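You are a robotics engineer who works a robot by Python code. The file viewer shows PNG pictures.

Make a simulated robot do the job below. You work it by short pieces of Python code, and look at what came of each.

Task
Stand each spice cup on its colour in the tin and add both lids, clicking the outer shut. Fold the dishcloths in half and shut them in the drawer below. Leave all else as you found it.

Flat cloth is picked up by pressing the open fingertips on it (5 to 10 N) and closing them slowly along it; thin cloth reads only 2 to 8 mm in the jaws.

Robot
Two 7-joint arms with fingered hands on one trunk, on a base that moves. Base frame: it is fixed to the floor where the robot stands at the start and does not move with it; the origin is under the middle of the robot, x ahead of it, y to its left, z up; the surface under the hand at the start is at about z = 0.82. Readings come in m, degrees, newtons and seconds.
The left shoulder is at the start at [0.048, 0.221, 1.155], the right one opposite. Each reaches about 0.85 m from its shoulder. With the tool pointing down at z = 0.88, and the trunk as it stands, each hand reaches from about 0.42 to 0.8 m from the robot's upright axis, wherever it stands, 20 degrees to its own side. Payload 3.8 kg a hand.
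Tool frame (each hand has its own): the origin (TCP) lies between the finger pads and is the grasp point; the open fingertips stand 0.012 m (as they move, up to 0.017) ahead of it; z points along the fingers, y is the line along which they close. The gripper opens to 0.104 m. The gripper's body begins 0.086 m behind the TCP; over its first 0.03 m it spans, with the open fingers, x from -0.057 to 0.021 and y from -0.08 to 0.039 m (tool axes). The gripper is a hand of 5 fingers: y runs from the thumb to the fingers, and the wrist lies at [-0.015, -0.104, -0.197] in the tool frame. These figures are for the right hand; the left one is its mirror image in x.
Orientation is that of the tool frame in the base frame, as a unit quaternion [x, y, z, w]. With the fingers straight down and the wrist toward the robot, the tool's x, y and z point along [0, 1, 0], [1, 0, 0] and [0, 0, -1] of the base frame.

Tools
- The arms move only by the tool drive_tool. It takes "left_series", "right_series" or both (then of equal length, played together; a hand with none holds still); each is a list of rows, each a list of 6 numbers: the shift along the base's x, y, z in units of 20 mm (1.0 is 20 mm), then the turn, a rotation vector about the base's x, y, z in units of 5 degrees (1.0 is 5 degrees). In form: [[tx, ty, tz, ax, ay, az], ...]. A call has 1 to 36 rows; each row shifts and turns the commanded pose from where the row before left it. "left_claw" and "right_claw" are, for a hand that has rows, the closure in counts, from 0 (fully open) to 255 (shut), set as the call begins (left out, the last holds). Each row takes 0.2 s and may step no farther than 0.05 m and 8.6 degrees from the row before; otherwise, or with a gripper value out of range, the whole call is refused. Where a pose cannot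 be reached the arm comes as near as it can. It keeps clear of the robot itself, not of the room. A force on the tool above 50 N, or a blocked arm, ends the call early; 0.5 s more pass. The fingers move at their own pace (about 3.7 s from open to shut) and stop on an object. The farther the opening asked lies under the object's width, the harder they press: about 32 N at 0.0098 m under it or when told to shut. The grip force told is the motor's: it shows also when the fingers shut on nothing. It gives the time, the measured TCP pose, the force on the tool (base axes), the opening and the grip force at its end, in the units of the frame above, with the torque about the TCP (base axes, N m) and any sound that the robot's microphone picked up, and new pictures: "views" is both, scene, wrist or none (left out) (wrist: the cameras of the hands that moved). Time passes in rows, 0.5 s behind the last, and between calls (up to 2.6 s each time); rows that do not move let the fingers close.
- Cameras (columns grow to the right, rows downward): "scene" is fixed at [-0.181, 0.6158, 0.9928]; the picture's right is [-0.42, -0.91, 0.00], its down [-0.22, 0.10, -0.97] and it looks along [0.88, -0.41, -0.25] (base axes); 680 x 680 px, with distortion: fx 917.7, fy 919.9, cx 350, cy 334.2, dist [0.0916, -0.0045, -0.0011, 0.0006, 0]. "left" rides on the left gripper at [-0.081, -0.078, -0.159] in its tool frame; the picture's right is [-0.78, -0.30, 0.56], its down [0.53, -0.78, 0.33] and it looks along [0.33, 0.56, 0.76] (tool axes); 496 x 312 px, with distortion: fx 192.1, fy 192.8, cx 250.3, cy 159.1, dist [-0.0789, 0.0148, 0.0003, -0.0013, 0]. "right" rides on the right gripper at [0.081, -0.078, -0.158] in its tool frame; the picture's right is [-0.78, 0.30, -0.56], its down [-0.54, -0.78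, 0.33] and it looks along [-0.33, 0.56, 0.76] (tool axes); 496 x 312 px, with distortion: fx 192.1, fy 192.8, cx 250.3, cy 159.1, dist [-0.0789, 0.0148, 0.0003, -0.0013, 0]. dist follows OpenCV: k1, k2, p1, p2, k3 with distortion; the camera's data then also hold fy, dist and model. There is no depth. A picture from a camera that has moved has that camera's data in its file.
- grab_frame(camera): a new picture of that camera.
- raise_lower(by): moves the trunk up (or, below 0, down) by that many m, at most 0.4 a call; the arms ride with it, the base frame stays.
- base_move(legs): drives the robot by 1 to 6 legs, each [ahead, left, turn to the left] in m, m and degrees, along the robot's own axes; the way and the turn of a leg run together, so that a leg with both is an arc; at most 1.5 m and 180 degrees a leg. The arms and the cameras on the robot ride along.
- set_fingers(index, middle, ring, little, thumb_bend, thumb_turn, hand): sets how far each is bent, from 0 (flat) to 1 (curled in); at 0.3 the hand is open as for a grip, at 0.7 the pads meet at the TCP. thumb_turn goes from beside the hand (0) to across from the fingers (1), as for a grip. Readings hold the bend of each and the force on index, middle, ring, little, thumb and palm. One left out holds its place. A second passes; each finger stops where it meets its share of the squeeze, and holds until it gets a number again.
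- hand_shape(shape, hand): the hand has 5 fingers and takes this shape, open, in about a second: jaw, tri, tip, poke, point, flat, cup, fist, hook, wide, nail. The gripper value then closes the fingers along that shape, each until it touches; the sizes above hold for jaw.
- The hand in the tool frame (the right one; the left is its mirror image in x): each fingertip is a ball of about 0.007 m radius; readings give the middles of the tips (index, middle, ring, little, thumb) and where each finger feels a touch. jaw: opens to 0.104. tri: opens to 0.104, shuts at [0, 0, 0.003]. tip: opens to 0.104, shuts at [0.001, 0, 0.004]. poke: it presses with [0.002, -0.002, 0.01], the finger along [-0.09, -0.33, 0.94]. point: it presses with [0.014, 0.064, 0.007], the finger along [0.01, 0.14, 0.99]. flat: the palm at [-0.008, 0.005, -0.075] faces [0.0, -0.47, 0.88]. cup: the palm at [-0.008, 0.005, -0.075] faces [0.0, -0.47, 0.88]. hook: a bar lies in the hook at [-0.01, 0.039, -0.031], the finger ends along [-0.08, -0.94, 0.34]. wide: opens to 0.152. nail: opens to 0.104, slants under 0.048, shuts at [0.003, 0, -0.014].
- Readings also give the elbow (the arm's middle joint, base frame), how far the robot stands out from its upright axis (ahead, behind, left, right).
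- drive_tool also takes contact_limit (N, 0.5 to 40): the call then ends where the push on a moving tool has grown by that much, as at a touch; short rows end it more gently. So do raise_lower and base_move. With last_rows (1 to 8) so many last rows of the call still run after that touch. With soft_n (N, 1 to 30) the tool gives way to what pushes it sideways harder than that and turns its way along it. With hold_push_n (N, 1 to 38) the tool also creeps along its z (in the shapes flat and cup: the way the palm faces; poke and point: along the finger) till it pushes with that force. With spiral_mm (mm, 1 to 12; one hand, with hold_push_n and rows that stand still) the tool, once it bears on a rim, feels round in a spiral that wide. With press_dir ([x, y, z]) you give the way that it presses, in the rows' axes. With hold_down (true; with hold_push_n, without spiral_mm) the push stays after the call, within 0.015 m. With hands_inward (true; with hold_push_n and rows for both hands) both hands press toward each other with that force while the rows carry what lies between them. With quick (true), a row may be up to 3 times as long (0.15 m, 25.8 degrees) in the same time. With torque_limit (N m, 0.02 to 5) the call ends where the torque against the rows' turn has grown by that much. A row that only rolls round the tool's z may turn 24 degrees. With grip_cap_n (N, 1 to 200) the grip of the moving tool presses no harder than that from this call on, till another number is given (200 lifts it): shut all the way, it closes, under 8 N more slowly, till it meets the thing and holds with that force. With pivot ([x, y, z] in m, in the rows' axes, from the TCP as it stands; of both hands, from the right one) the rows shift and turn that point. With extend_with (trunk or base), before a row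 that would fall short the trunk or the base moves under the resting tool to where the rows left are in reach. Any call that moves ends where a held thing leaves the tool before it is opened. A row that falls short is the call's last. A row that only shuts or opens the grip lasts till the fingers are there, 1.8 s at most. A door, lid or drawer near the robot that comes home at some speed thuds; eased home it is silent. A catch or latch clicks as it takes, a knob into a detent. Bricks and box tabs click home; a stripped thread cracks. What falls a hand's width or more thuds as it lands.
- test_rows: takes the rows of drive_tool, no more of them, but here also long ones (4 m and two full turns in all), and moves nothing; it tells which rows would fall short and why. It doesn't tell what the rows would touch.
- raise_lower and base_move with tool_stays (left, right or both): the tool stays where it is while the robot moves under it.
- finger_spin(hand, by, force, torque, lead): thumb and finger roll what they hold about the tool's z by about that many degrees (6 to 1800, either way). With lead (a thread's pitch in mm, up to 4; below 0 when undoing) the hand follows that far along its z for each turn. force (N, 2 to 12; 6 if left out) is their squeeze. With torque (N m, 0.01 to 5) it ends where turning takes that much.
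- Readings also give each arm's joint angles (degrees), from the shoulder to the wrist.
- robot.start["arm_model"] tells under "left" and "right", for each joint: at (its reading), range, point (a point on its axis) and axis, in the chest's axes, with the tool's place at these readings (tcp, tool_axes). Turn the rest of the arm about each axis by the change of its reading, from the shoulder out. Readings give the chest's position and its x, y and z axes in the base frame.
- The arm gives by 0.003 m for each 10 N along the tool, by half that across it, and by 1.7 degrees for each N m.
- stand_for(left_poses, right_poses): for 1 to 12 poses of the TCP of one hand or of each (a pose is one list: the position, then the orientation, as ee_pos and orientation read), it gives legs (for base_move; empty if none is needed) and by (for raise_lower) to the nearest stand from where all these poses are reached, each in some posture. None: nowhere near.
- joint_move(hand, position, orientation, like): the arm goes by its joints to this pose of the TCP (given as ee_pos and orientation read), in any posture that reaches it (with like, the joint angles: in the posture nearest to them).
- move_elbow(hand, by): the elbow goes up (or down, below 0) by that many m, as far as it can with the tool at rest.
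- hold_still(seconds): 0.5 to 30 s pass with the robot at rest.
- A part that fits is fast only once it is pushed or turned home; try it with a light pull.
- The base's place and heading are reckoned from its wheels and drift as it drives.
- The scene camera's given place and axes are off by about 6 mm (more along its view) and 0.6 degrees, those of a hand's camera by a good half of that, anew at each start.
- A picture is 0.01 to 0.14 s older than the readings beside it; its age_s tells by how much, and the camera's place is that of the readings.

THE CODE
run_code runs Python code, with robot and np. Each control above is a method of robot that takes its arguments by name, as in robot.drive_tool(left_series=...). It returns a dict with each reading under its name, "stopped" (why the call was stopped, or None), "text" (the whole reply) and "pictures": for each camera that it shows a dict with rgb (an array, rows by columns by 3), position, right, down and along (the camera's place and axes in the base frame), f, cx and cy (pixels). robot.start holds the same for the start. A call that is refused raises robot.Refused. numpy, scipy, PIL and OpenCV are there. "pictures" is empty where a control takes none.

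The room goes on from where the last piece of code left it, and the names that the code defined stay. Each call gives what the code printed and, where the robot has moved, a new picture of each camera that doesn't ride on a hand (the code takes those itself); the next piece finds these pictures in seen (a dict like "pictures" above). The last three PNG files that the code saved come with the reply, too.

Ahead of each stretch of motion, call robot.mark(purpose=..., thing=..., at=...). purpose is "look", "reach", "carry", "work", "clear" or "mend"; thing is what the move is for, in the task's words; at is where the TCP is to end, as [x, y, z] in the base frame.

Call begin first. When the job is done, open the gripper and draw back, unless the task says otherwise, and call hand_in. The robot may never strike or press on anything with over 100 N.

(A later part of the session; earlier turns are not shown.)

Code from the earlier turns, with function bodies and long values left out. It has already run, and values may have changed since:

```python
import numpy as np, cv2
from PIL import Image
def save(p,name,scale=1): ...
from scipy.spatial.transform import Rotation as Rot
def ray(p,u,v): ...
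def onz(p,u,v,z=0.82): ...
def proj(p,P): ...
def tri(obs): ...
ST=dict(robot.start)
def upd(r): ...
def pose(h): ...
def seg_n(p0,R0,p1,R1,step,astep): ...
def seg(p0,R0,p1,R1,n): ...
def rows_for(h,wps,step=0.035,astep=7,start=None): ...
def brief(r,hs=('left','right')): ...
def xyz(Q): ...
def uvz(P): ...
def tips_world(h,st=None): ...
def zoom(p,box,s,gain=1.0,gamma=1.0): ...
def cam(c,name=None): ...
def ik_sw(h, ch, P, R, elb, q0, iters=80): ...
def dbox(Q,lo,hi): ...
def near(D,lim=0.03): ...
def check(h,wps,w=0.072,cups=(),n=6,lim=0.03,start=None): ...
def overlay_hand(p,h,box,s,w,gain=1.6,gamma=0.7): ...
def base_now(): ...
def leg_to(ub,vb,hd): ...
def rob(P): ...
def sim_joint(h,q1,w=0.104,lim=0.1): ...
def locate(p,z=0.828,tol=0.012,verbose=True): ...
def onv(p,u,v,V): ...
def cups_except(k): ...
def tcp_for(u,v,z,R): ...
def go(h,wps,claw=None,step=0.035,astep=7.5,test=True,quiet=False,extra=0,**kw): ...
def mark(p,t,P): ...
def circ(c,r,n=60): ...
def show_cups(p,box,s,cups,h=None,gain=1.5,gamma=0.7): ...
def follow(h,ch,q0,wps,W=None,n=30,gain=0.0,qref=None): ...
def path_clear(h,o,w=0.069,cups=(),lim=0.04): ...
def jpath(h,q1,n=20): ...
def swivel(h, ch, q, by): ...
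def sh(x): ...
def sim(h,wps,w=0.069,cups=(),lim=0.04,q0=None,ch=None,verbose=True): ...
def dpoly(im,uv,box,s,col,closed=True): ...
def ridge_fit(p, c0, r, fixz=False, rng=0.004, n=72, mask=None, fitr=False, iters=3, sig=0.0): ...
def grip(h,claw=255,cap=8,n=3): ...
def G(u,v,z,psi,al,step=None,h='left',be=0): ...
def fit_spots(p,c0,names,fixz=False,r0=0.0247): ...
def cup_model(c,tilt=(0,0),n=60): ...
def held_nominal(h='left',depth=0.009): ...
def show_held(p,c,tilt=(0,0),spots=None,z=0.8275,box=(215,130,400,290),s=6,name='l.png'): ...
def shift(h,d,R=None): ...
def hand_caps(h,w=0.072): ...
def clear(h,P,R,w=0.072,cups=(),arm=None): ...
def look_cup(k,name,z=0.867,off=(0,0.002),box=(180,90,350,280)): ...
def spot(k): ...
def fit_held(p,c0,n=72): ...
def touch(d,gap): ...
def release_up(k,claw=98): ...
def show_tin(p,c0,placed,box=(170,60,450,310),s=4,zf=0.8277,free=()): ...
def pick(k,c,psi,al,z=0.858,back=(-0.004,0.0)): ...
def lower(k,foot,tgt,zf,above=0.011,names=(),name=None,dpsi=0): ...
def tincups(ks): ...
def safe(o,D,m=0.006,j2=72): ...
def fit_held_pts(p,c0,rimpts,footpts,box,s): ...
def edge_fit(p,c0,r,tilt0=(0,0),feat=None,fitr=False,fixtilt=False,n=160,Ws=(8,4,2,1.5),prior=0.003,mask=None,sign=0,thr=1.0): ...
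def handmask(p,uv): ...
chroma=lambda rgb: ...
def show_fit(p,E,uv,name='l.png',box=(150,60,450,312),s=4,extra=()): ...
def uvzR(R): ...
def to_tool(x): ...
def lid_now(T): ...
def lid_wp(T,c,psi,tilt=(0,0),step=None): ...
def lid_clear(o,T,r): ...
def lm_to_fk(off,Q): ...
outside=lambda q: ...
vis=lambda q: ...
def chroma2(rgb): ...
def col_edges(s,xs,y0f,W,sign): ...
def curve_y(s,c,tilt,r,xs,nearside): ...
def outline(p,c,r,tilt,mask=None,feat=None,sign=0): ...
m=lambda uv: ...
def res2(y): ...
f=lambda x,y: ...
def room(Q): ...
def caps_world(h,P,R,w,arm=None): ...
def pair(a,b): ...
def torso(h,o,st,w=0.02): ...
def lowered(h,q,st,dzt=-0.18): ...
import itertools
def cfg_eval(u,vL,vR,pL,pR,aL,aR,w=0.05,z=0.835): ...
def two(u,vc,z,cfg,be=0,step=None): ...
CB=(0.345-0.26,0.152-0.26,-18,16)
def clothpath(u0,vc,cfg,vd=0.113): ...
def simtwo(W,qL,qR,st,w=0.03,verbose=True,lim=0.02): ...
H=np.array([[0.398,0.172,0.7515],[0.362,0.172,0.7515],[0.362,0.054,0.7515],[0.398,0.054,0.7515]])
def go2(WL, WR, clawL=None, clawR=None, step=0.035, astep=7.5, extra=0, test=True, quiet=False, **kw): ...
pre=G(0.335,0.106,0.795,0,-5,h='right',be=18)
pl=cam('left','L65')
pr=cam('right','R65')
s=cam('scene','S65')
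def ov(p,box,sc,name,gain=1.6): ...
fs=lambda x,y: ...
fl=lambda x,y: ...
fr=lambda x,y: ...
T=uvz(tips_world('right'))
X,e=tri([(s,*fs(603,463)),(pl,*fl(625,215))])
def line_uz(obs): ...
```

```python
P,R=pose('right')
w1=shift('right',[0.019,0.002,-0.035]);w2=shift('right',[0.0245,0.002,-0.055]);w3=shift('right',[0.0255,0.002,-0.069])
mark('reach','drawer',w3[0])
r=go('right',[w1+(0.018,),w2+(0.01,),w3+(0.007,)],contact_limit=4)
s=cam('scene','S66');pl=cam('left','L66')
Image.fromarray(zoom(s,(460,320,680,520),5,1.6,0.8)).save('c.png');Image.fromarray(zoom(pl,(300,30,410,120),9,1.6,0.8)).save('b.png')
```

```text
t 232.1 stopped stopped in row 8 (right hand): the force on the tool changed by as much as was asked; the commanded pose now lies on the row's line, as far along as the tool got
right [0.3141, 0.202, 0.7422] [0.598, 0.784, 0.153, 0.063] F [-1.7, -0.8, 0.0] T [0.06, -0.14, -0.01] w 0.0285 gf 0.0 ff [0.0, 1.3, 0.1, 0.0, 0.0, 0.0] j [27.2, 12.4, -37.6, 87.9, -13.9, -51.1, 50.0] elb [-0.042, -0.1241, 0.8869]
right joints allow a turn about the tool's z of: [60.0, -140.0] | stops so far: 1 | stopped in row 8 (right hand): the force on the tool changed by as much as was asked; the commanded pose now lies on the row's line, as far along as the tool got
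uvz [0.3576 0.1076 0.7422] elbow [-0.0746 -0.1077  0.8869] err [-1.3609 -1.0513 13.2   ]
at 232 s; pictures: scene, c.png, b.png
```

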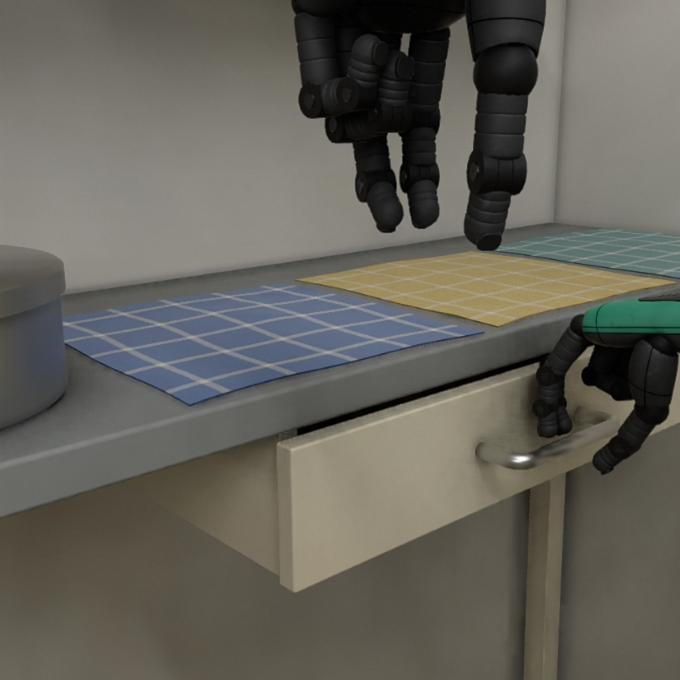

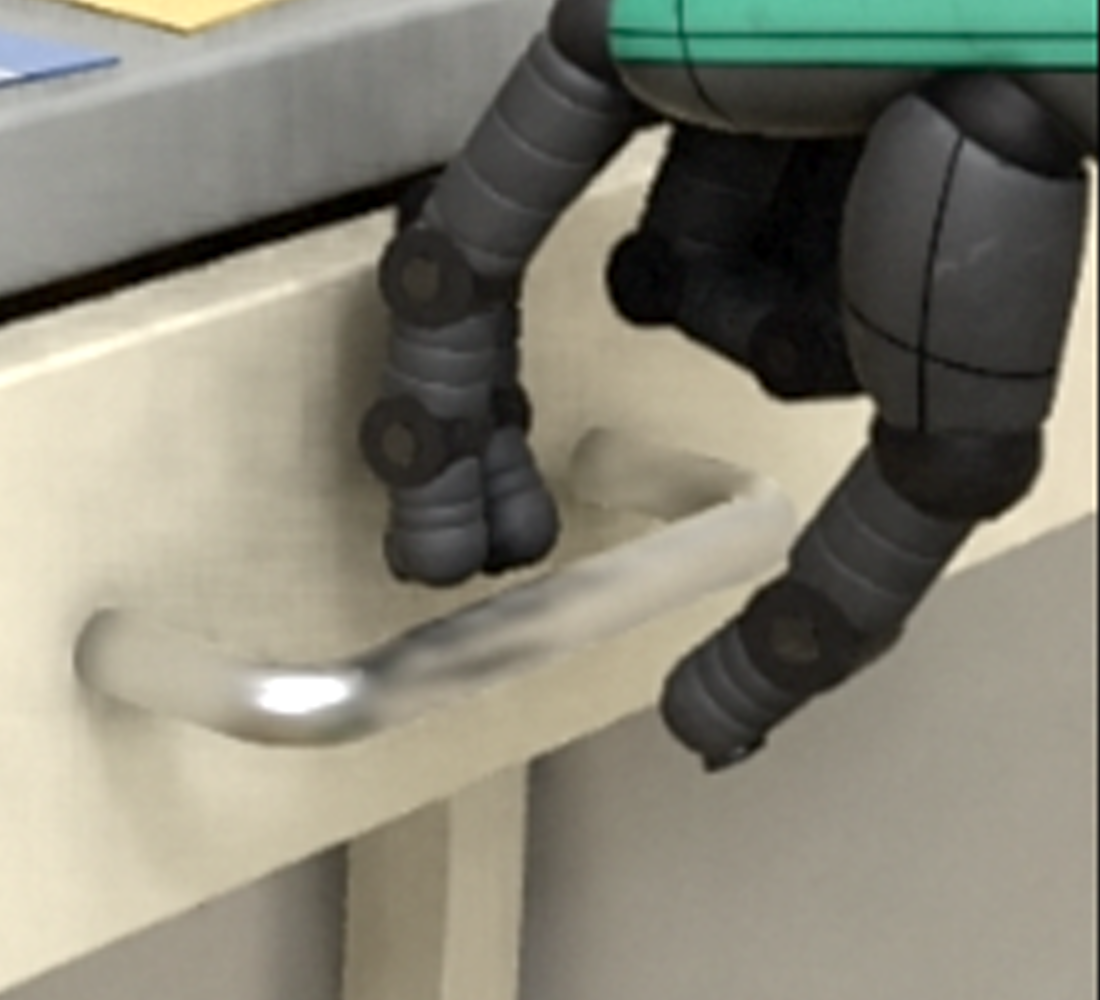

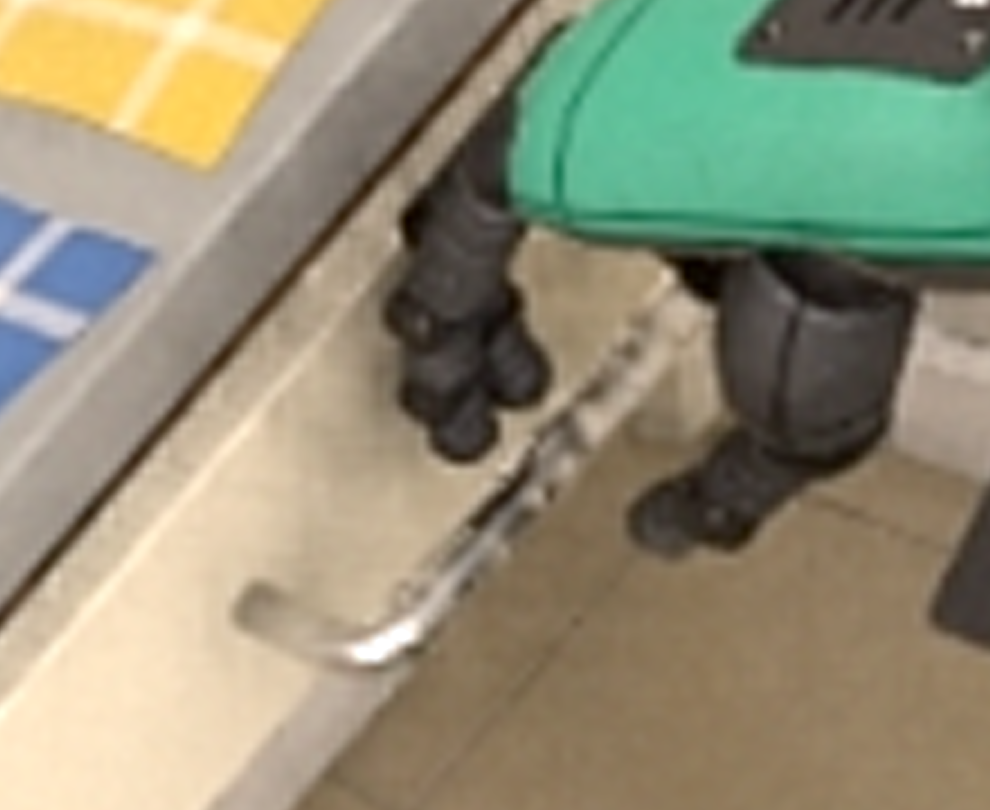

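```python
T=uvz(tips_world('right'));P,R=pose('right')
print(ST['right_touch'],[uvz(P+R.apply(t)) for t in ST['right_touch'] if t is not None])
for nm,i,a,b in(('index',0,(438,537),(463,428)),('middle',1,(510,520),(515,373)),('thumb',4,(711,708),(665,518))):
    X,e=tri([(s,*fs(*a)),(pl,*fl(*b))]);print(nm,uvz(X),'FK',T[i],'d',(uvz(X)-T[i])*1000)
```

```text
[None, [-0.0086, 0.0545, -0.0258], None, None, None] [array([0.4012, 0.0956, 0.783 ])]
index [0.3833 0.1186 0.759 ] FK [0.3801 0.1157 0.746 ] d [ 3.2199  2.9858 13.0048]
middle [0.3832 0.1015 0.7576] FK [0.3795 0.0987 0.7453] d [ 3.6773  2.7915 12.2606]
thumb [0.3401 0.1122 0.7434] FK [0.337  0.1083 0.7323] d [ 3.1546  3.9155 11.1514]
at 232 s; pictures: none, as the robot has not moved
```

```python
P,R=pose('right');tip=tips_world('right')[:2].mean(0)
dR=Rot.from_rotvec(xyz([0,-1,0])*np.radians(7))
R1=dR*R;P1=tip+dR.apply(P-tip)
print('tool z',uvz(R.apply([0,0,1])),uvz(R1.apply([0,0,1])))
wps=[(P1+xyz([-0.0005,0,-0.004]),R1,0.01),(P1+xyz([-0.0008,0,-0.017]),R1,0.007)]
mark('reach','drawer',wps[-1][0])
r=go('right',wps,contact_limit=5,astep=4)
if r['stopped'] is None:
    P,R=pose('right')
    r=go('right',[(P+R.apply([0,0.005,0]),R,0.002)],claw=255,extra=2,grip_cap_n=200)
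    print(ST['right_fingertips'],ST['right_touch'])
s=cam('scene','S67')
Image.fromarray(zoom(s,(460,320,680,520),5,1.6,0.8)).save('c.png')
```

```text
tool z [ 0.3163  0.0805 -0.9452] [ 0.4292  0.0805 -0.8996]
t 233.5 stopped None
right [0.3151, 0.2017, 0.7224] [0.589, 0.777, 0.199, 0.1] F [-0.5, 0.1, 0.3] T [-0.03, 0.0, -0.03] w 0.0293 gf 0.0 ff [0.1, 0.0, 0.0, 0.1, 0.1, 0.0] j [24.2, 12.6, -39.0, 85.0, -26.7, -42.5, 60.0] elb [-0.0559, -0.1292, 0.8809]
right joints allow a turn about the tool's z of: [50.0, -60.0] | stops so far: 1
uvz [0.3585 0.107  0.7224] elbow [-0.0893 -0.1088  0.8809] err [ 1.2084 -0.2403 -0.1202]
t 235.0 stopped None
right [0.3196, 0.2038, 0.7246] [0.589, 0.777, 0.199, 0.1] F [0.4, -0.3, 0.0] T [0.02, -0.02, 0.03] w 0.0 gf 22.2 ff [0.5, 0.1, 0.0, 0.1, 0.0, 0.1] j [25.0, 12.2, -38.9, 84.2, -26.1, -42.4, 59.6] elb [-0.053, -0.1261, 0.8819]
right joints allow a turn about the tool's z of: [50.0, -60.0] | stops so far: 1
uvz [0.3634 0.1078 0.7246] elbow [-0.0857 -0.1066  0.8819] err [0.1236 0.9643 0.0653]
[[0.0089, 0.011, 0.0037], [-0.0088, 0.0049, 0.0053], [-0.0255, -0.0064, -0.0553], [-0.037, -0.0075, -0.0609], [-0.0002, -0.0052, 0.0026]] [[0.0104, 0.0115, -0.0061], None, None, None, None]
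at 235 s; pictures: scene, c.png
```

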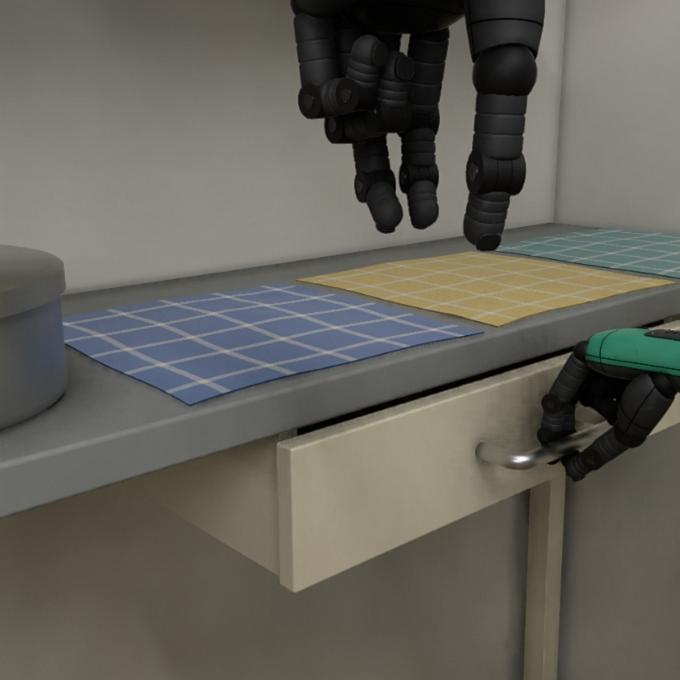

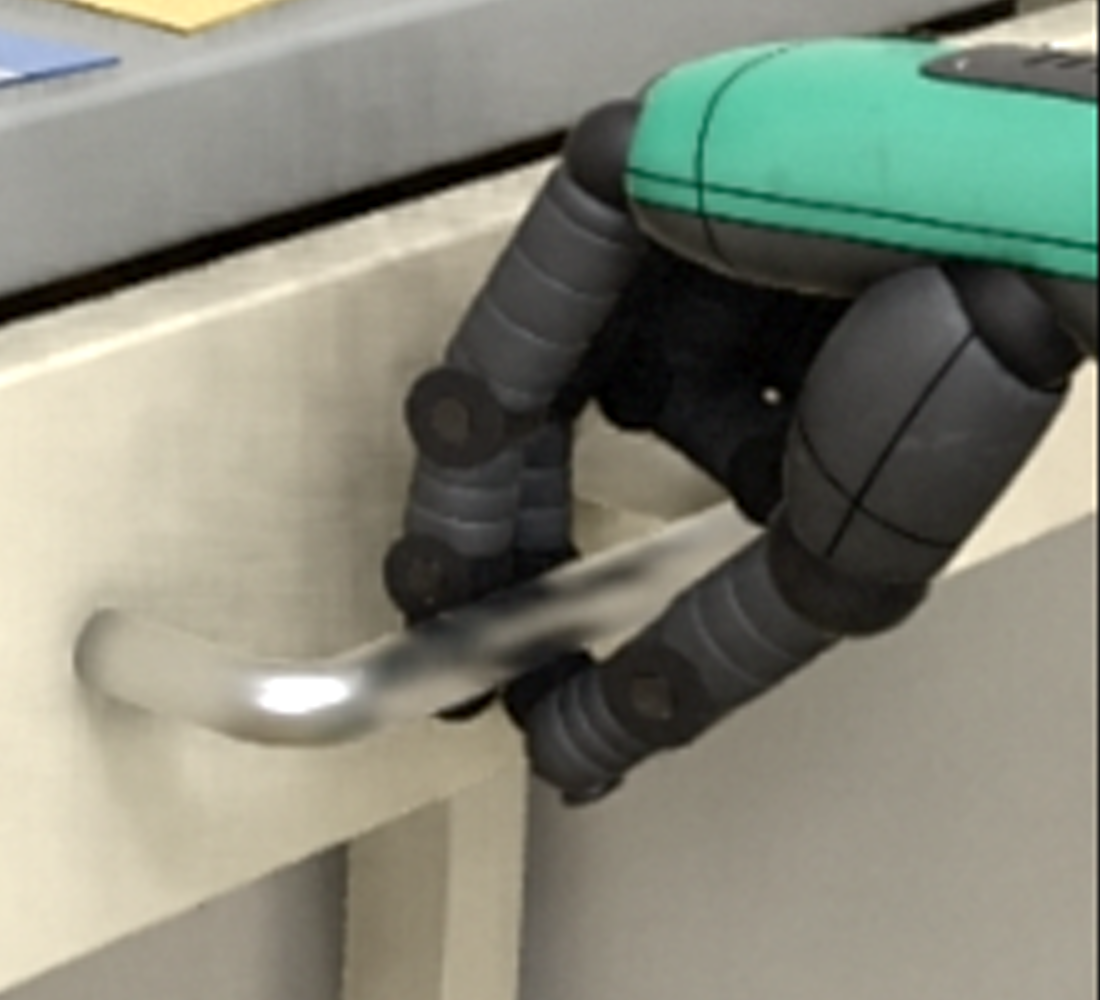

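```python
P,R=pose('right');PH=P.copy()
mark('work','drawer',P+xyz([-0.24,0,0]))
o,D=sim('right',[shift('right',[-0.12,0,0]),shift('right',[-0.25,0,0])],w=0.0,lim=0.01);print(torso('right',o,base_now()))
print(robot.test_rows(right_series=rows_for('right',[shift('right',[-0.26,0,0])],0.02))['text'][:300])
r=go('right',[shift('right',[-0.02,0,0])],step=0.005,contact_limit=30,soft_n=8)
print(ST['right_fingertips'],ST['right_touch'])
if r['stopped'] is None and np.linalg.norm(r['right_wrist_force'])<15 and uvz(PH-pose('right')[0])[0]>0.013:
    r=go('right',[shift('right',[-0.02,0,0])+(0.01,),shift('right',[-0.15,0,0])+(0.019,),shift('right',[-0.16,0,0])],soft_n=8)
    print(ST['right_fingertips'],ST['right_touch'])
s=cam('scene','S68');pl=cam('left','L68');pr=cam('right','R68');save(pl,'L68.png',2);save(pr,'R68.png',2)
```

```text
wp 0 [  6.  19. -40. 107. -36. -49.  64.] elb [-0.18 -0.14  0.87] err 0.0000
  wp 1 [-14.  25. -44. 122. -54. -52.  73.] elb [-0.28 -0.17  0.89] err 0.0000
   {}
(0.137, 'forearm', array([-0.11,  0.02,  0.86]))
every row is in reach
right fingertips at the last pose, as now bent (base frame): [[0.078, 0.144, 0.727], [0.079, 0.125, 0.722], [0.049, 0.096, 0.769], [0.049, 0.083, 0.773], [0.066, 0.131, 0.72]]
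t 236.3 stopped None
right [0.3036, 0.1978, 0.7216] [0.59, 0.777, 0.197, 0.1] F [7.3, 2.0, -0.4] T [-0.01, 0.04, 0.02] w 0.0016 gf 32.2 ff [5.2, 7.5, 0.0, 0.0, 0.1, 0.1] j [22.0, 13.3, -38.8, 87.9, -27.2, -43.6, 59.7] elb [-0.0652, -0.1351, 0.8769]
right joints allow a turn about the tool's z of: [50.0, -70.0] | stops so far: 1
uvz [0.3464 0.1065 0.7216] elbow [-0.0999 -0.1119  0.8769] err [ 3.2252 -0.4873 -3.    ]
[[0.0075, 0.0098, 0.0029], [-0.0097, 0.0017, 0.0011], [-0.0252, -0.0058, -0.0655], [-0.0371, -0.0068, -0.07], [0.0019, 0.0031, -0.0008]] [[0.0082, 0.0145, -0.0118], [-0.0082, 0.0137, -0.0112], None, None, None]
t 238.7 stopped None
right [0.1497, 0.153, 0.7221] [0.59, 0.777, 0.198, 0.099] F [7.5, 1.2, 0.0] T [-0.02, 0.1, 0.04] w 0.0017 gf 31.6 ff [5.1, 7.5, 0.0, 0.0, 0.0, 0.0] j [-4.8, 20.4, -39.8, 114.9, -43.1, -49.3, 65.0] elb [-0.1832, -0.2059, 0.8728]
right joints allow a turn about the tool's z of: [30.0, -100.0] | stops so far: 1
uvz [0.1861 0.1058 0.7221] elbow [-0.2329 -0.1474  0.8728] err [-0.0981 -0.698   0.5   ]
[[0.0075, 0.0098, 0.0029], [-0.0097, 0.0017, 0.0011], [-0.0257, -0.0043, -0.0662], [-0.0379, -0.0051, -0.0714], [0.0019, 0.0031, -0.0008]] [[0.0078, 0.0138, -0.0116], [-0.0079, 0.0138, -0.011], None, None, None]
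at 239 s; pictures: scene, L68.png, R68.png
```

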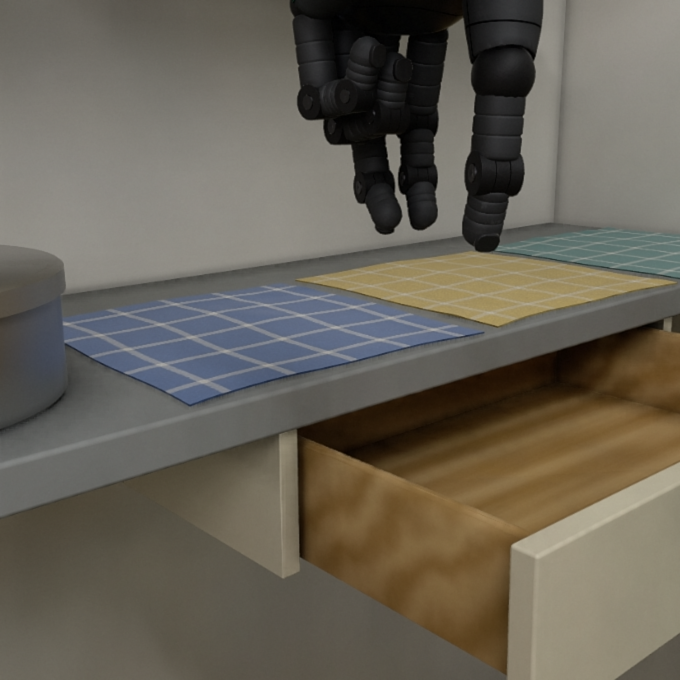

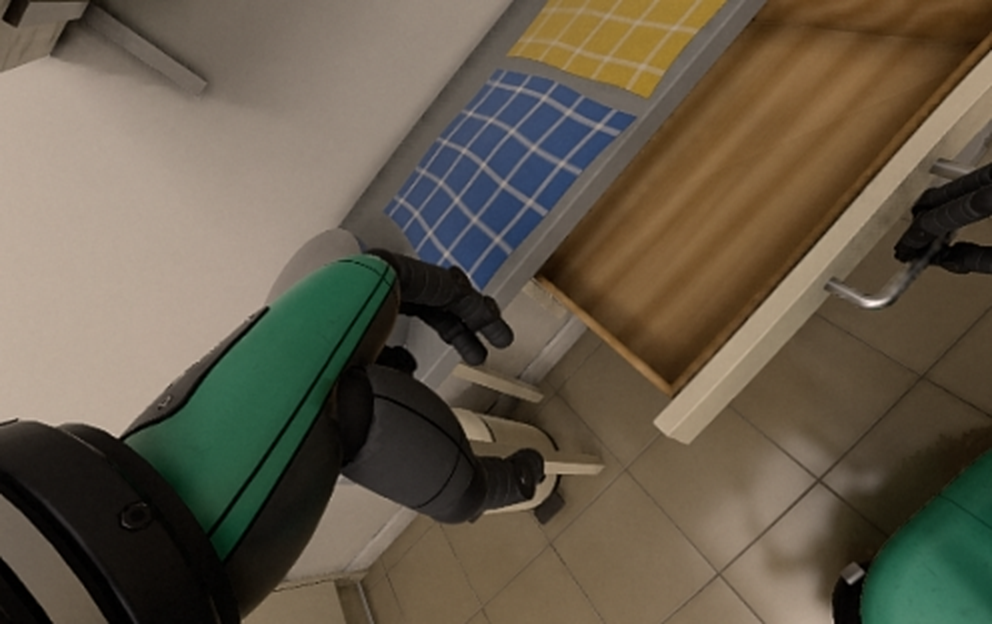

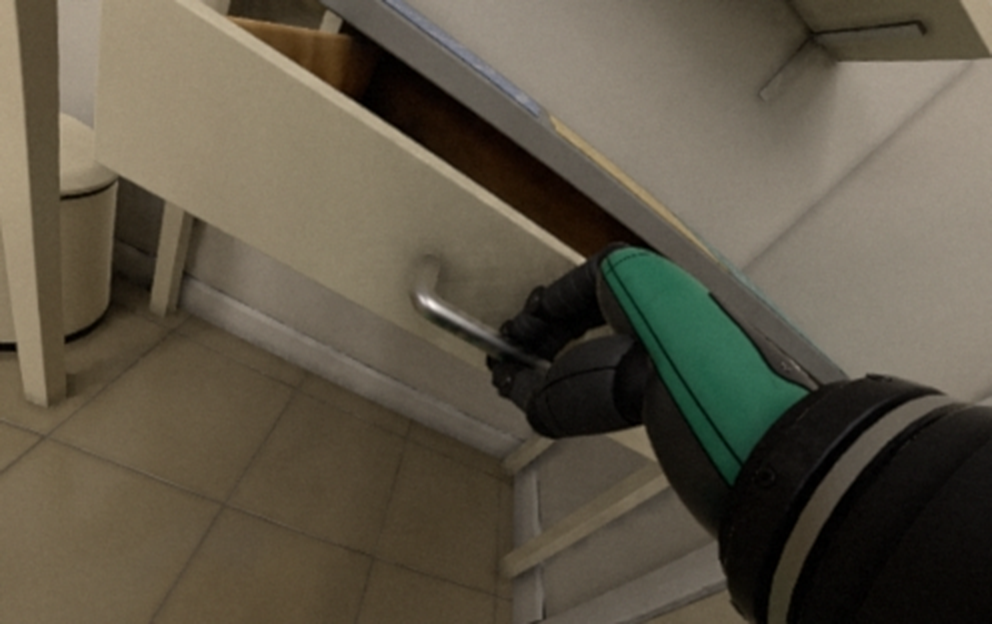

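```python
Image.fromarray(zoom(s,(270,300,680,680),3,1.9,0.7)).save('a.png')
Image.fromarray(zoom(pl,(250,0,496,240),4,1.6,0.8)).save('b.png')
```

```text
at 239 s; pictures: a.png, b.png
```

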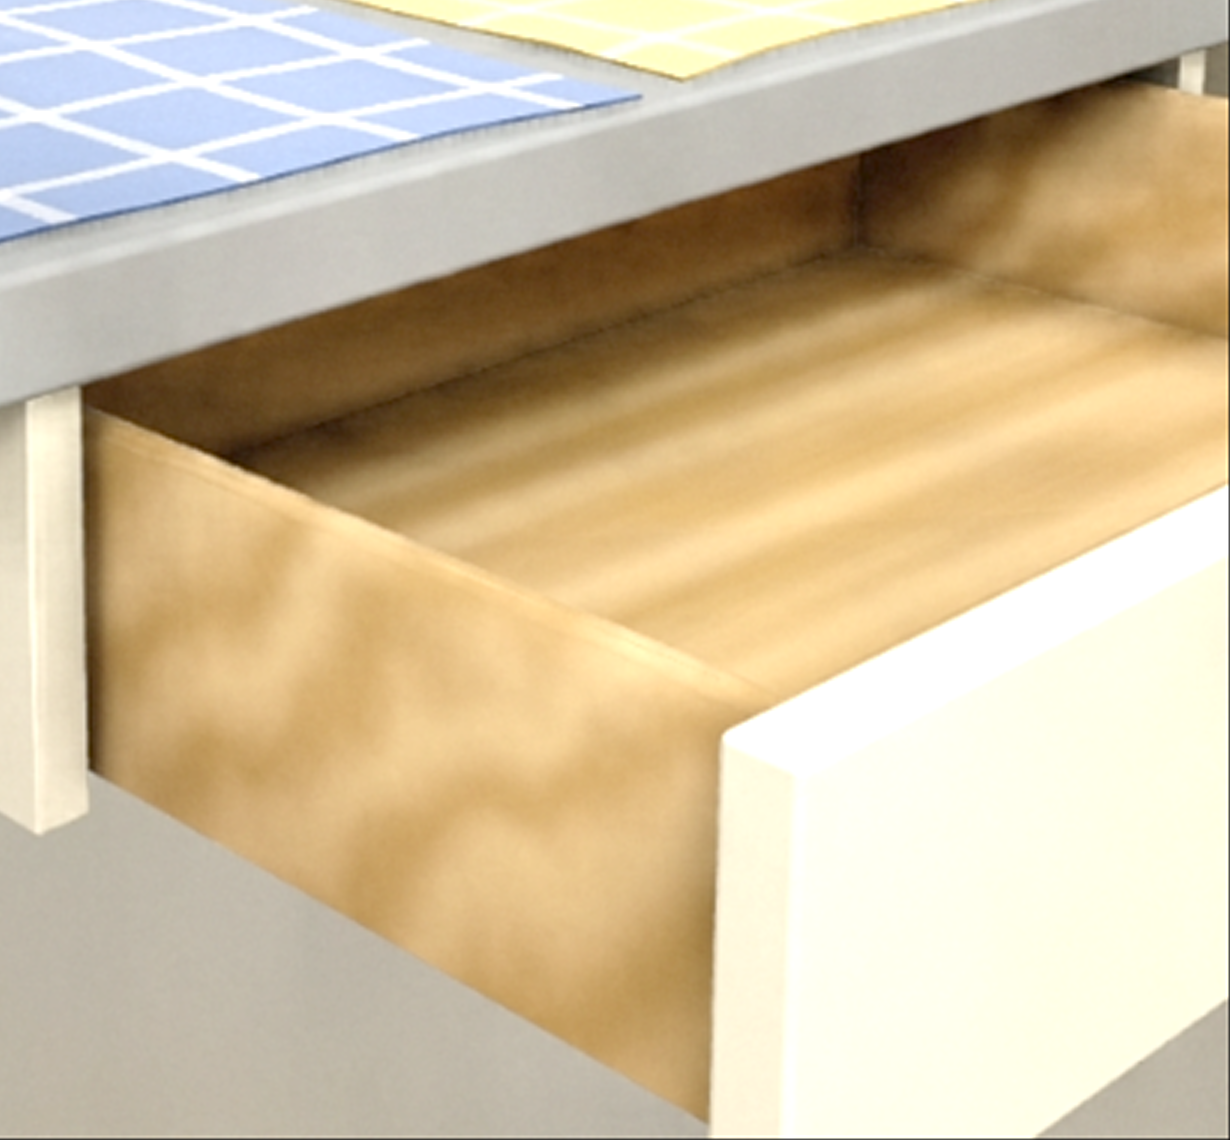

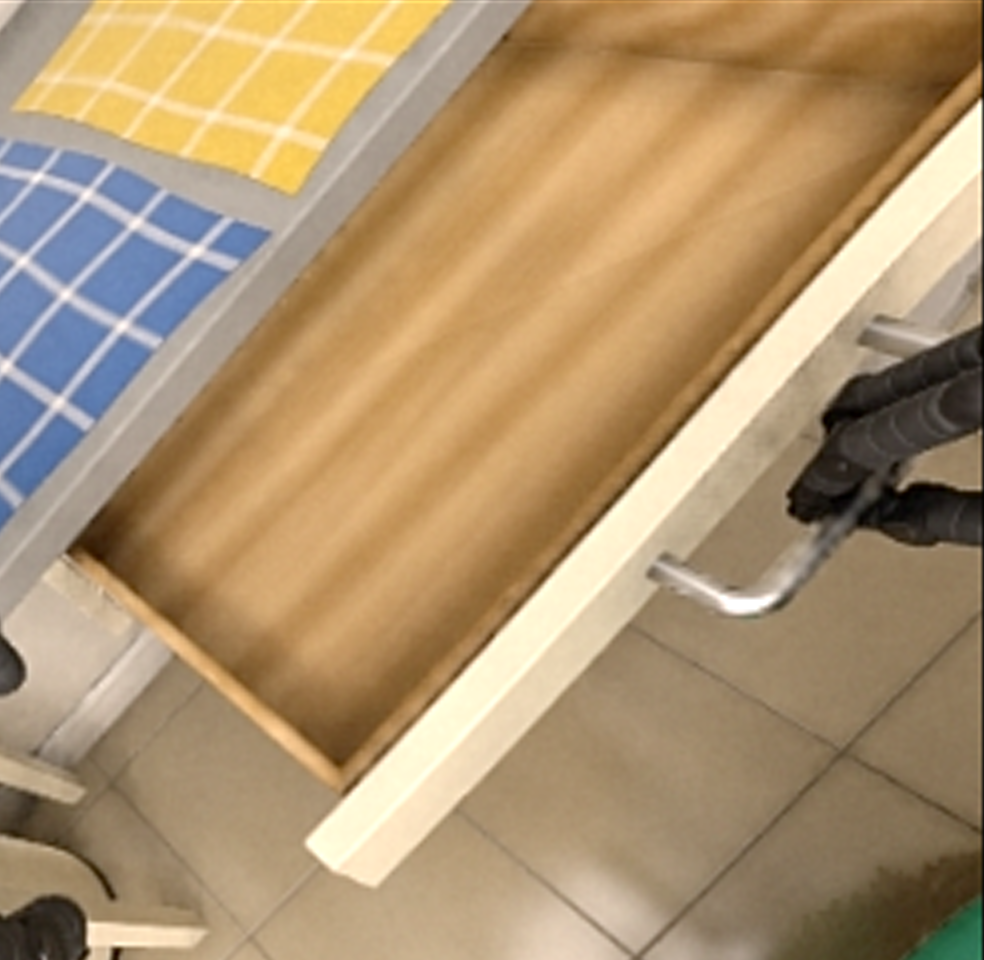

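```python
a=lambda x,y:(270+x/3,300+y/3);b=lambda x,y:(250+x/4,y/4)
X,e=tri([(s,*a(800,775)),(pl,*b(335,872))]);print('front top-left outer',uvz(X),e)
X,e=tri([(s,*a(724,737)),(pl,*b(306,846))]);print('front top-left inner',uvz(X),e)
def line_vz(obs):
    A=[];B=[]
    for p,x,y in obs:
        d=uvz(ray(p,x,y));o=uvz(p['position']);n=np.array([d[2],-d[1]]);n/=np.linalg.norm(n);A.append(n);B.append(n@o[[1,2]])
    return np.linalg.lstsq(np.array(A),np.array(B),rcond=None)[0]
print('left side top (v,z)',line_vz([(s,*a(500,590)),(pl,*b(210,668))]))
for z in(0.712,0.716,0.72,0.724):
    print(z,'corner',uvz(onz(s,*a(860,245),z)),'rightedge',uvz(onz(s,*a(1200,332),z)),'left cam',uvz(onz(pl,*b(780,70),z)),'back',uvz(onz(s,*a(400,398),z)))
print('side bottom',uvz(onv(s,*a(400,945),0.323)),'side top',uvz(onv(s,*a(500,600),0.323)))
print('right top',[uvz(onz(s,*a(1200,95),z)) for z in(0.79,)])
print('front inner wall',uvz(onz(pl,*b(600,490),0.79)),uvz(onz(pl,*b(612,505),0.796)))
```

```text
front top-left outer [0.2231 0.3419 0.7953] [1.1849198376130155e-05, 1.184919837603203e-05]
front top-left inner [0.2365 0.3426 0.7963] [9.726988034732959e-05, 9.726988034736165e-05]
left side top (v,z) [0.3169 0.7889]
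0.712 corner [ 0.5383 -0.1064  0.712 ] rightedge [ 0.4142 -0.1078  0.712 ] left cam [ 0.3397 -0.0957  0.712 ] back [0.5367 0.1149 0.712 ]
0.716 corner [ 0.5306 -0.0956  0.716 ] rightedge [ 0.4082 -0.097   0.716 ] left cam [ 0.3379 -0.0915  0.716 ] back [0.529  0.1225 0.716 ]
0.72 corner [ 0.5228 -0.0848  0.72  ] rightedge [ 0.4022 -0.0862  0.72  ] left cam [ 0.3361 -0.0872  0.72  ] back [0.5212 0.1302 0.72  ]
0.724 corner [ 0.5151 -0.074   0.724 ] rightedge [ 0.3962 -0.0753  0.724 ] left cam [ 0.3343 -0.083   0.724 ] back [0.5135 0.1378 0.724 ]
side bottom [0.3254 0.323  0.7142] side top [0.3012 0.323  0.7908]
right top [array([ 0.4114, -0.0922,  0.79  ])]
front inner wall [0.2483 0.1731 0.79  ] [0.2401 0.1788 0.796 ]
at 239 s; pictures: none, as the robot has not moved
```

```python
w=shift('right',[-0.07,0,0])
mark('work','drawer',w[0])
r=go('right',[w],step=0.005,contact_limit=6,soft_n=8)
print(ST['right_fingertips'],ST['right_touch'],uvz(PH-pose('right')[0]))
s=cam('scene','S69');pl=cam('left','L69');pr=cam('right','R69');save(pl,'L69.png',2)
```

```text
t 241.9 stopped None
right [0.0829, 0.1333, 0.7224] [0.589, 0.777, 0.198, 0.1] F [8.0, 0.7, -0.3] T [0.0, 0.08, 0.02] w 0.0017 gf 32.3 ff [5.4, 7.9, 0.0, 0.1, 0.0, 0.1] j [-16.6, 23.1, -41.4, 122.1, -54.0, -49.5, 70.3] elb [-0.2321, -0.2329, 0.891]
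right joints allow a turn about the tool's z of: [20.0, -320.0] | stops so far: 1
uvz [0.1164 0.1053 0.7224] elbow [-0.2873 -0.1599  0.891 ] err [ 0.4883 -0.4054  0.3   ]
[[0.0075, 0.0098, 0.0029], [-0.0097, 0.0017, 0.0011], [-0.0257, -0.0043, -0.0662], [-0.0379, -0.0051, -0.0714], [0.0019, 0.0031, -0.0008]] [[0.0084, 0.0138, -0.0117], [-0.0079, 0.0143, -0.0104], None, None, None] [0.247  0.0025 0.0022]
at 242 s; pictures: scene, L69.png
```

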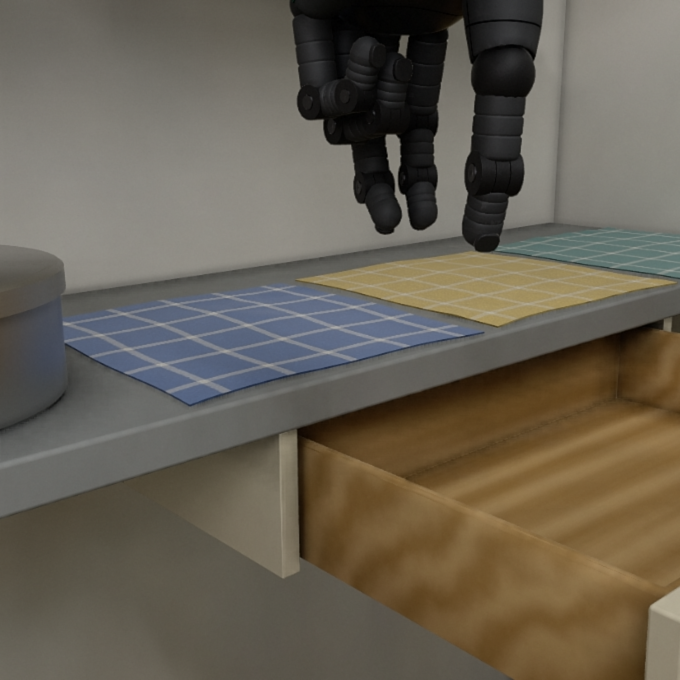

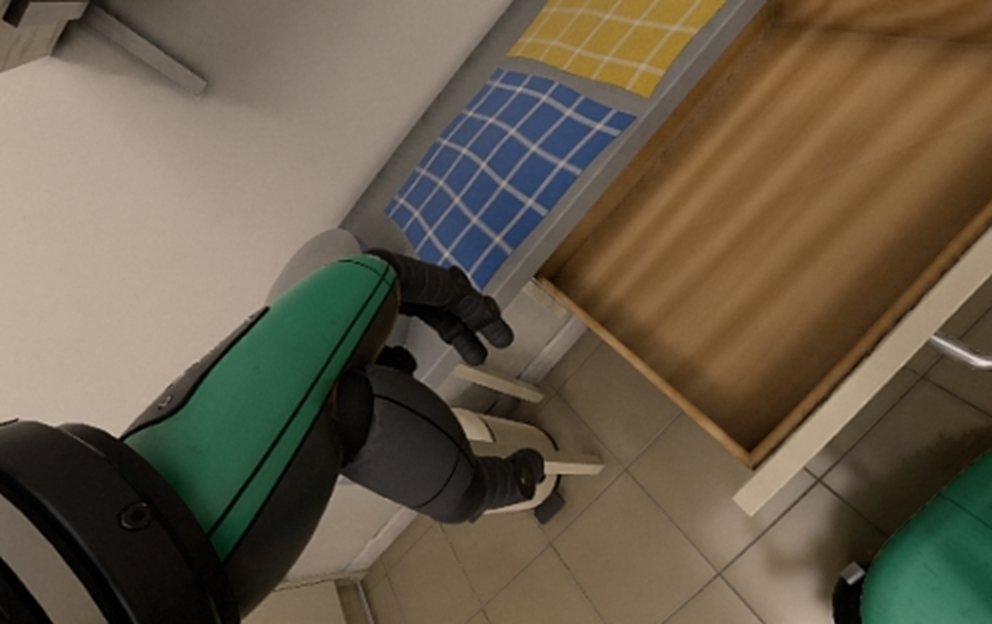

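```python
DR=0.245;DV=(-0.087,0.315);DFL=0.72
b0=base_now()
for z in (0.56,0.61,0.66):
    W=[G(b0[0]+0.42,b0[1]+0.05,z,-75,0),G(b0[0]+0.36,b0[1]-0.06,z,-90,0)]
    rows=rows_for('left',W,0.2,40);n0=len(rows)
    d=xyz([-0.01,0,0])/0.02
    rows+=[[d[0],d[1],0,0,0,0]]*22
    t=robot.test_rows(left_series=rows)['text'];print(z,n0,t[:700]);print()
```

```text
0.56 4 left hand would fall short: row 22, 23, 24, 25, 26 (row 22: the arm would meet the robot's body; short by 0.006 m and 0.0 degrees; no clear posture reaches the last pose from here; it does with the base -0.071 m ahead and 0.071 to the left; with extend_with the robot looks for a place from which the rows are in reach)
left fingertips at the last pose, as now bent (base frame): [[-0.126, 0.028, 0.561], [-0.109, 0.033, 0.561], [-0.104, 0.075, 0.62], [-0.094, 0.08, 0.626], [-0.136, 0.094, 0.562]]

0.61 3 left hand would fall short: row 21, 22, 23, 24, 25 (row 21: the arm would meet the robot's body; short by 0.006 m and 0.0 degrees; no clear posture reaches the last pose from here; it does with the base -0.1 m ahead and 0.0 to the left; with extend_with the robot looks for a place from which the rows are in reach)
left fingertips at the last pose, as now bent (base frame): [[-0.126, 0.028, 0.611], [-0.109, 0.033, 0.611], [-0.104, 0.075, 0.67], [-0.094, 0.08, 0.676], [-0.135, 0.094, 0.612]]

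0.66 3 left hand would fall short: row 21, 22, 23, 24, 25 (row 21: the arm would meet the robot's body; short by 0.009 m and 0.0 degrees; no clear posture reaches the last pose from here; it does with the base -0.1 m ahead and 0.0 to the left; with extend_with the robot looks for a place from which the rows are in reach)
left fingertips at the last pose, as now bent (base frame): [[-0.126, 0.028, 0.661], [-0.109, 0.033, 0.661], [-0.104, 0.075, 0.72], [-0.094, 0.08, 0.726], [-0.135, 0.094, 0.662]]
at 242 s; pictures: scene
```

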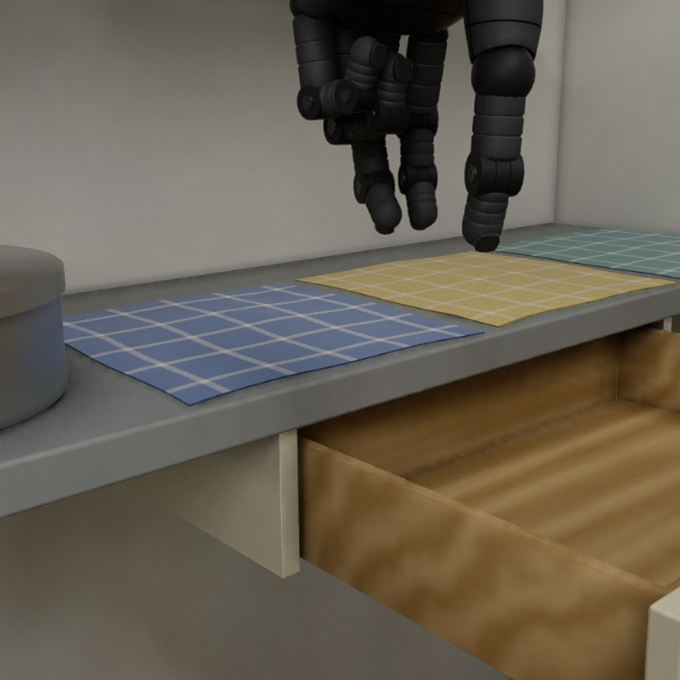

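```python
P,R=pose('right')
REL=[(P+R.apply([0,-0.004,0]),R,0.0014),(P+R.apply([0,-0.004,0])+xyz([-0.004,0,0.03]),R,0.015),G(0.112,0.10,0.835,3,-3,h='right',be=20),G(0.19,0.105,0.885,10,0,h='right',be=8),G(0.285,0.115,0.90,16,0,h='right')]
o,D=sim('right',REL,w=0.029,lim=0.03);print(torso('right',o,base_now()))
print(robot.test_rows(right_series=rows_for('right',REL,0.035,7.5))['text'][:200])
qR=o[-1][0];qL=ST['left_joint angles']
def clothpath(u0,vc,cfg,vd=0.113):
    return [two(u0,vc,0.87,cfg),two(u0,vc,0.835,cfg),two(u0-0.03,vc,0.93,cfg),two(0.45,(vc+vd)/2,0.95,cfg),two(0.37,vd,0.93,cfg),two(0.37,vd,0.83,cfg),two(0.265,vd,0.738,cfg,be=12),two(0.27,vd,0.86,cfg,be=5)]
CY=(0.093+0.011,-0.115+0.011,-15,15)
for st in [(-0.10,0.19,0),(-0.10,0.125,0)]:
    print(st);out=simtwo(clothpath(0.557,0.26,CB),qL,qR,st,verbose=False)
    out2=simtwo(clothpath(0.56,-0.011,CY),out['left'][-1][0],out['right'][-1][0],st if st[1]<0.15 else (-0.10,0.0,-5),verbose=False)
res=[]
for vL,vR,pL,pR,aL,aR in itertools.product((-0.168,-0.175),(-0.355,-0.345,-0.335,-0.325),(-40,-32,-25,-15),(-25,-15,-8,0,8,15),(0,-6),(0,6,10)):
    e=cfg_eval(0.563,vL,vR,pL,pR,aL,aR)
    if e['pair'][0]>0.024 and all(v[0]>0.012 for v in e.values()):
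        res.append(((pL/15)**2+(pR/15)**2+(aL/5)**2+(aR/5)**2+((0.21-(vL-vR))/0.03)**2,vL,vR,pL,pR,aL,aR,e))
res.sort(key=lambda x:x[0])
for x in res[:6]:print('  ',round(x[0],2),x[1:])
```

```text
wp 0 [-17.  23. -42. 122. -55. -49.  71.] elb [-0.29 -0.16  0.89] err 0.0000
  wp 1 [-18.  24. -42. 128. -52. -53.  66.] elb [-0.29 -0.16  0.89] err 0.0000
  wp 2 [-12.  23. -41. 144. -34. -70.  45.] elb [-0.26 -0.16  0.88] err 0.0000
  wp 3 [ 15.  11. -31. 134.  -5. -93.  24.] elb [-0.13 -0.1   0.87] err 0.0000
  wp 4 [ 35.   4. -25. 109.   8. -96.  14.] elb [-0.03 -0.07  0.9 ] err 0.0001
   {'dfront': (0.0087, 'index', 0), 'dfloor': (0.022, 'index', 0)}
(0.132, 'forearm', array([-0.12,  0.02,  0.89]))
every row is in reach
right fingertips at the last pose, as now bent (base frame): [[0.242, 0.201, 0.904], [0.245, 0.183, 0.905], [0.248, 0.165, 0.972], [0.253, 0.155, 0.977], [0.24, 0.193, 0.907]]
(-0.1, 0.19, 0)
  left err 0.0001 j2max 35 j2min 14 j4 74..136 j6min -101 {'counter': (0.001, 'thumb', 19), 'dfloor': (0.0065, 'thumb', 69)} torso (0.188, 'forearm', array([0.1 , 0.32, 0.91]))
  right err 0.0206 j2max 18 j2min -2 j4 68..144 j6min -104 {'counter': (0.001, 'thumb', 19), 'dfloor': (0.0065, 'thumb', 69)} torso (0.225, 'elbow', array([-0.11, -0.11,  0.88]))
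  pair (0.031, 'camera', 'camera')
  left err 0.0446 j2max 42 j2min 18 j4 78..144 j6min -95 {'counter': (0.001, 'thumb', 19), 'dfloor': (0.0065, 'thumb', 69)} torso (0.236, 'forearm', array([0.15, 0.13, 1.  ]))
  right err 0.0001 j2max 18 j2min -5 j4 66..139 j6min -103 {'counter': (0.001, 'thumb', 19), 'dfloor': (0.0065, 'thumb', 69)} torso (0.148, 'forearm', array([ 0.03, -0.15,  0.89]))
  pair (0.039, 'camera', 'camera')
(-0.1, 0.125, 0)
  left err 0.0001 j2max 38 j2min 23 j4 74..143 j6min -99 {'counter': (0.001, 'thumb', 19), 'dfloor': (0.0065, 'thumb', 69)} torso (0.205, 'camera', array([0.13, 0.15, 0.89]))
  right err 0.0132 j2max 19 j2min -8 j4 60..144 j6min -105 {'counter': (0.001, 'thumb', 19), 'dfloor': (0.0065, 'thumb', 69)} torso (0.203, 'forearm', array([-0.  , -0.11,  0.91]))
  pair (0.031, 'camera', 'camera')
  left err 0.0007 j2max 35 j2min -4 j4 58..144 j6min -101 {'counter': (0.001, 'thumb', 19), 'dfloor': (0.0065, 'thumb', 69)} torso (0.21, 'camera', array([0.13, 0.17, 0.89]))
  right err 0.0123 j2max 22 j2min 12 j4 73..144 j6min -104 {'counter': (0.001, 'thumb', 19), 'dfloor': (0.0065, 'thumb', 69)} torso (0.206, 'forearm', array([-0.  , -0.11,  0.91]))
  pair (0.039, 'camera', 'camera')
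   7.61 (-0.168, -0.335, -25, -25, 0, 0, {'pair': (0.025, 'camera', 'camera'), 'Rside': (0.014, 'little')})
   9.38 (-0.168, -0.335, -32, -25, 0, 0, {'pair': (0.033, 'camera', 'camera'), 'Rside': (0.014, 'little')})
   9.45 (-0.168, -0.335, -40, -8, 0, 0, {'pair': (0.028, 'camera', 'camera'), 'Rside': (0.016, 'little')})
   9.65 (-0.168, -0.345, -25, -25, -6, 6, {'pair': (0.029, 'camera', 'camera'), 'Rside': (0.013, 'little')})
   9.76 (-0.168, -0.345, -40, 0, 0, 6, {'pair': (0.025, 'camera', 'camera'), 'Rside': (0.018, 'little')})
   9.98 (-0.168, -0.345, -32, -25, 0, 6, {'pair': (0.035, 'camera', 'wrist'), 'Rside': (0.013, 'little')})
at 242 s; pictures: scene
```

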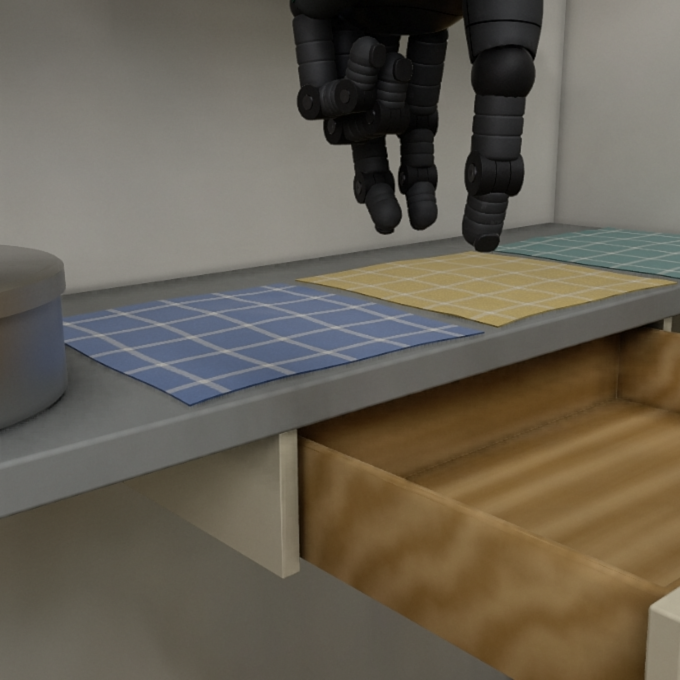

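```python
def clothpath(u0,vc,cfg,vd=0.113):
    return [two(u0,vc,0.87,cfg),two(u0,vc,0.835,cfg),two(u0-0.03,vc,0.93,cfg),two(0.45,(vc+vd)/2,0.95,cfg),two(0.37,vd,0.93,cfg),two(0.37,vd,0.83,cfg),two(0.265,vd,0.738,cfg,be=12),two(0.26,vd,0.78,cfg,be=12),two(0.36,vd,0.88,cfg,be=5)]
st=(-0.113,0.125,0)
out=simtwo(clothpath(0.557,0.26,CB),qL,qR,st,verbose=False)
out2=simtwo(clothpath(0.56,-0.011,CY),out['left'][-1][0],out['right'][-1][0],st,verbose=False)
REL[-1]=G(0.285,0.135,0.90,16,0,h='right')
mark('clear','drawer',REL[-1][0])
r=go('right',REL,claw=181)
print(ST['right_fingertips'])
pl=cam('left','L70');save(pl,'L70.png',2)
```

```text
left err 0.0001 j2max 37 j2min 22 j4 69..135 j6min -98 {'counter': (0.001, 'thumb', 19), 'dfloor': (0.0065, 'thumb', 69)} torso (0.213, 'camera', array([0.12, 0.15, 0.93]))
  right err 0.0001 j2max 19 j2min -9 j4 55..138 j6min -104 {'counter': (0.001, 'thumb', 19), 'dfloor': (0.0065, 'thumb', 69)} torso (0.208, 'forearm', array([-0.01, -0.11,  0.93]))
  pair (0.031, 'camera', 'camera')
  left err 0.0001 j2max 37 j2min -5 j4 52..136 j6min -100 {'counter': (0.001, 'thumb', 19), 'dfloor': (0.0065, 'thumb', 69)} torso (0.218, 'camera', array([0.13, 0.17, 0.93]))
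  right err 0.0001 j2max 22 j2min 12 j4 68..138 j6min -103 {'counter': (0.001, 'thumb', 19), 'dfloor': (0.0065, 'thumb', 69)} torso (0.21, 'forearm', array([-0.  , -0.11,  0.92]))
  pair (0.039, 'camera', 'camera')
t 245.4 stopped None
right [0.2331, 0.2097, 0.9063] [0.484, 0.875, -0.001, -0.002] F [-1.0, -0.2, 0.1] T [0.02, -0.13, -0.04] w 0.0303 gf 0.1 ff [0.0, 0.0, 0.0, 0.1, 0.0, 0.0] j [42.5, 11.6, -35.4, 108.0, 16.6, -94.4, 26.0] elb [0.02, -0.1029, 0.9271]
right joints allow a turn about the tool's z of: [50.0, -160.0] | stops so far: 1
uvz [0.2819 0.1373 0.9063] elbow [-0.0091 -0.1044  0.9271] err [-3.6485  1.373   2.3   ]
[[0.0078, 0.0227, 0.0043], [-0.0079, 0.0221, 0.0035], [-0.0249, -0.0066, -0.0555], [-0.0362, -0.0081, -0.0622], [0.0005, -0.0231, 0.003]]
at 245 s; pictures: scene, L70.png
```

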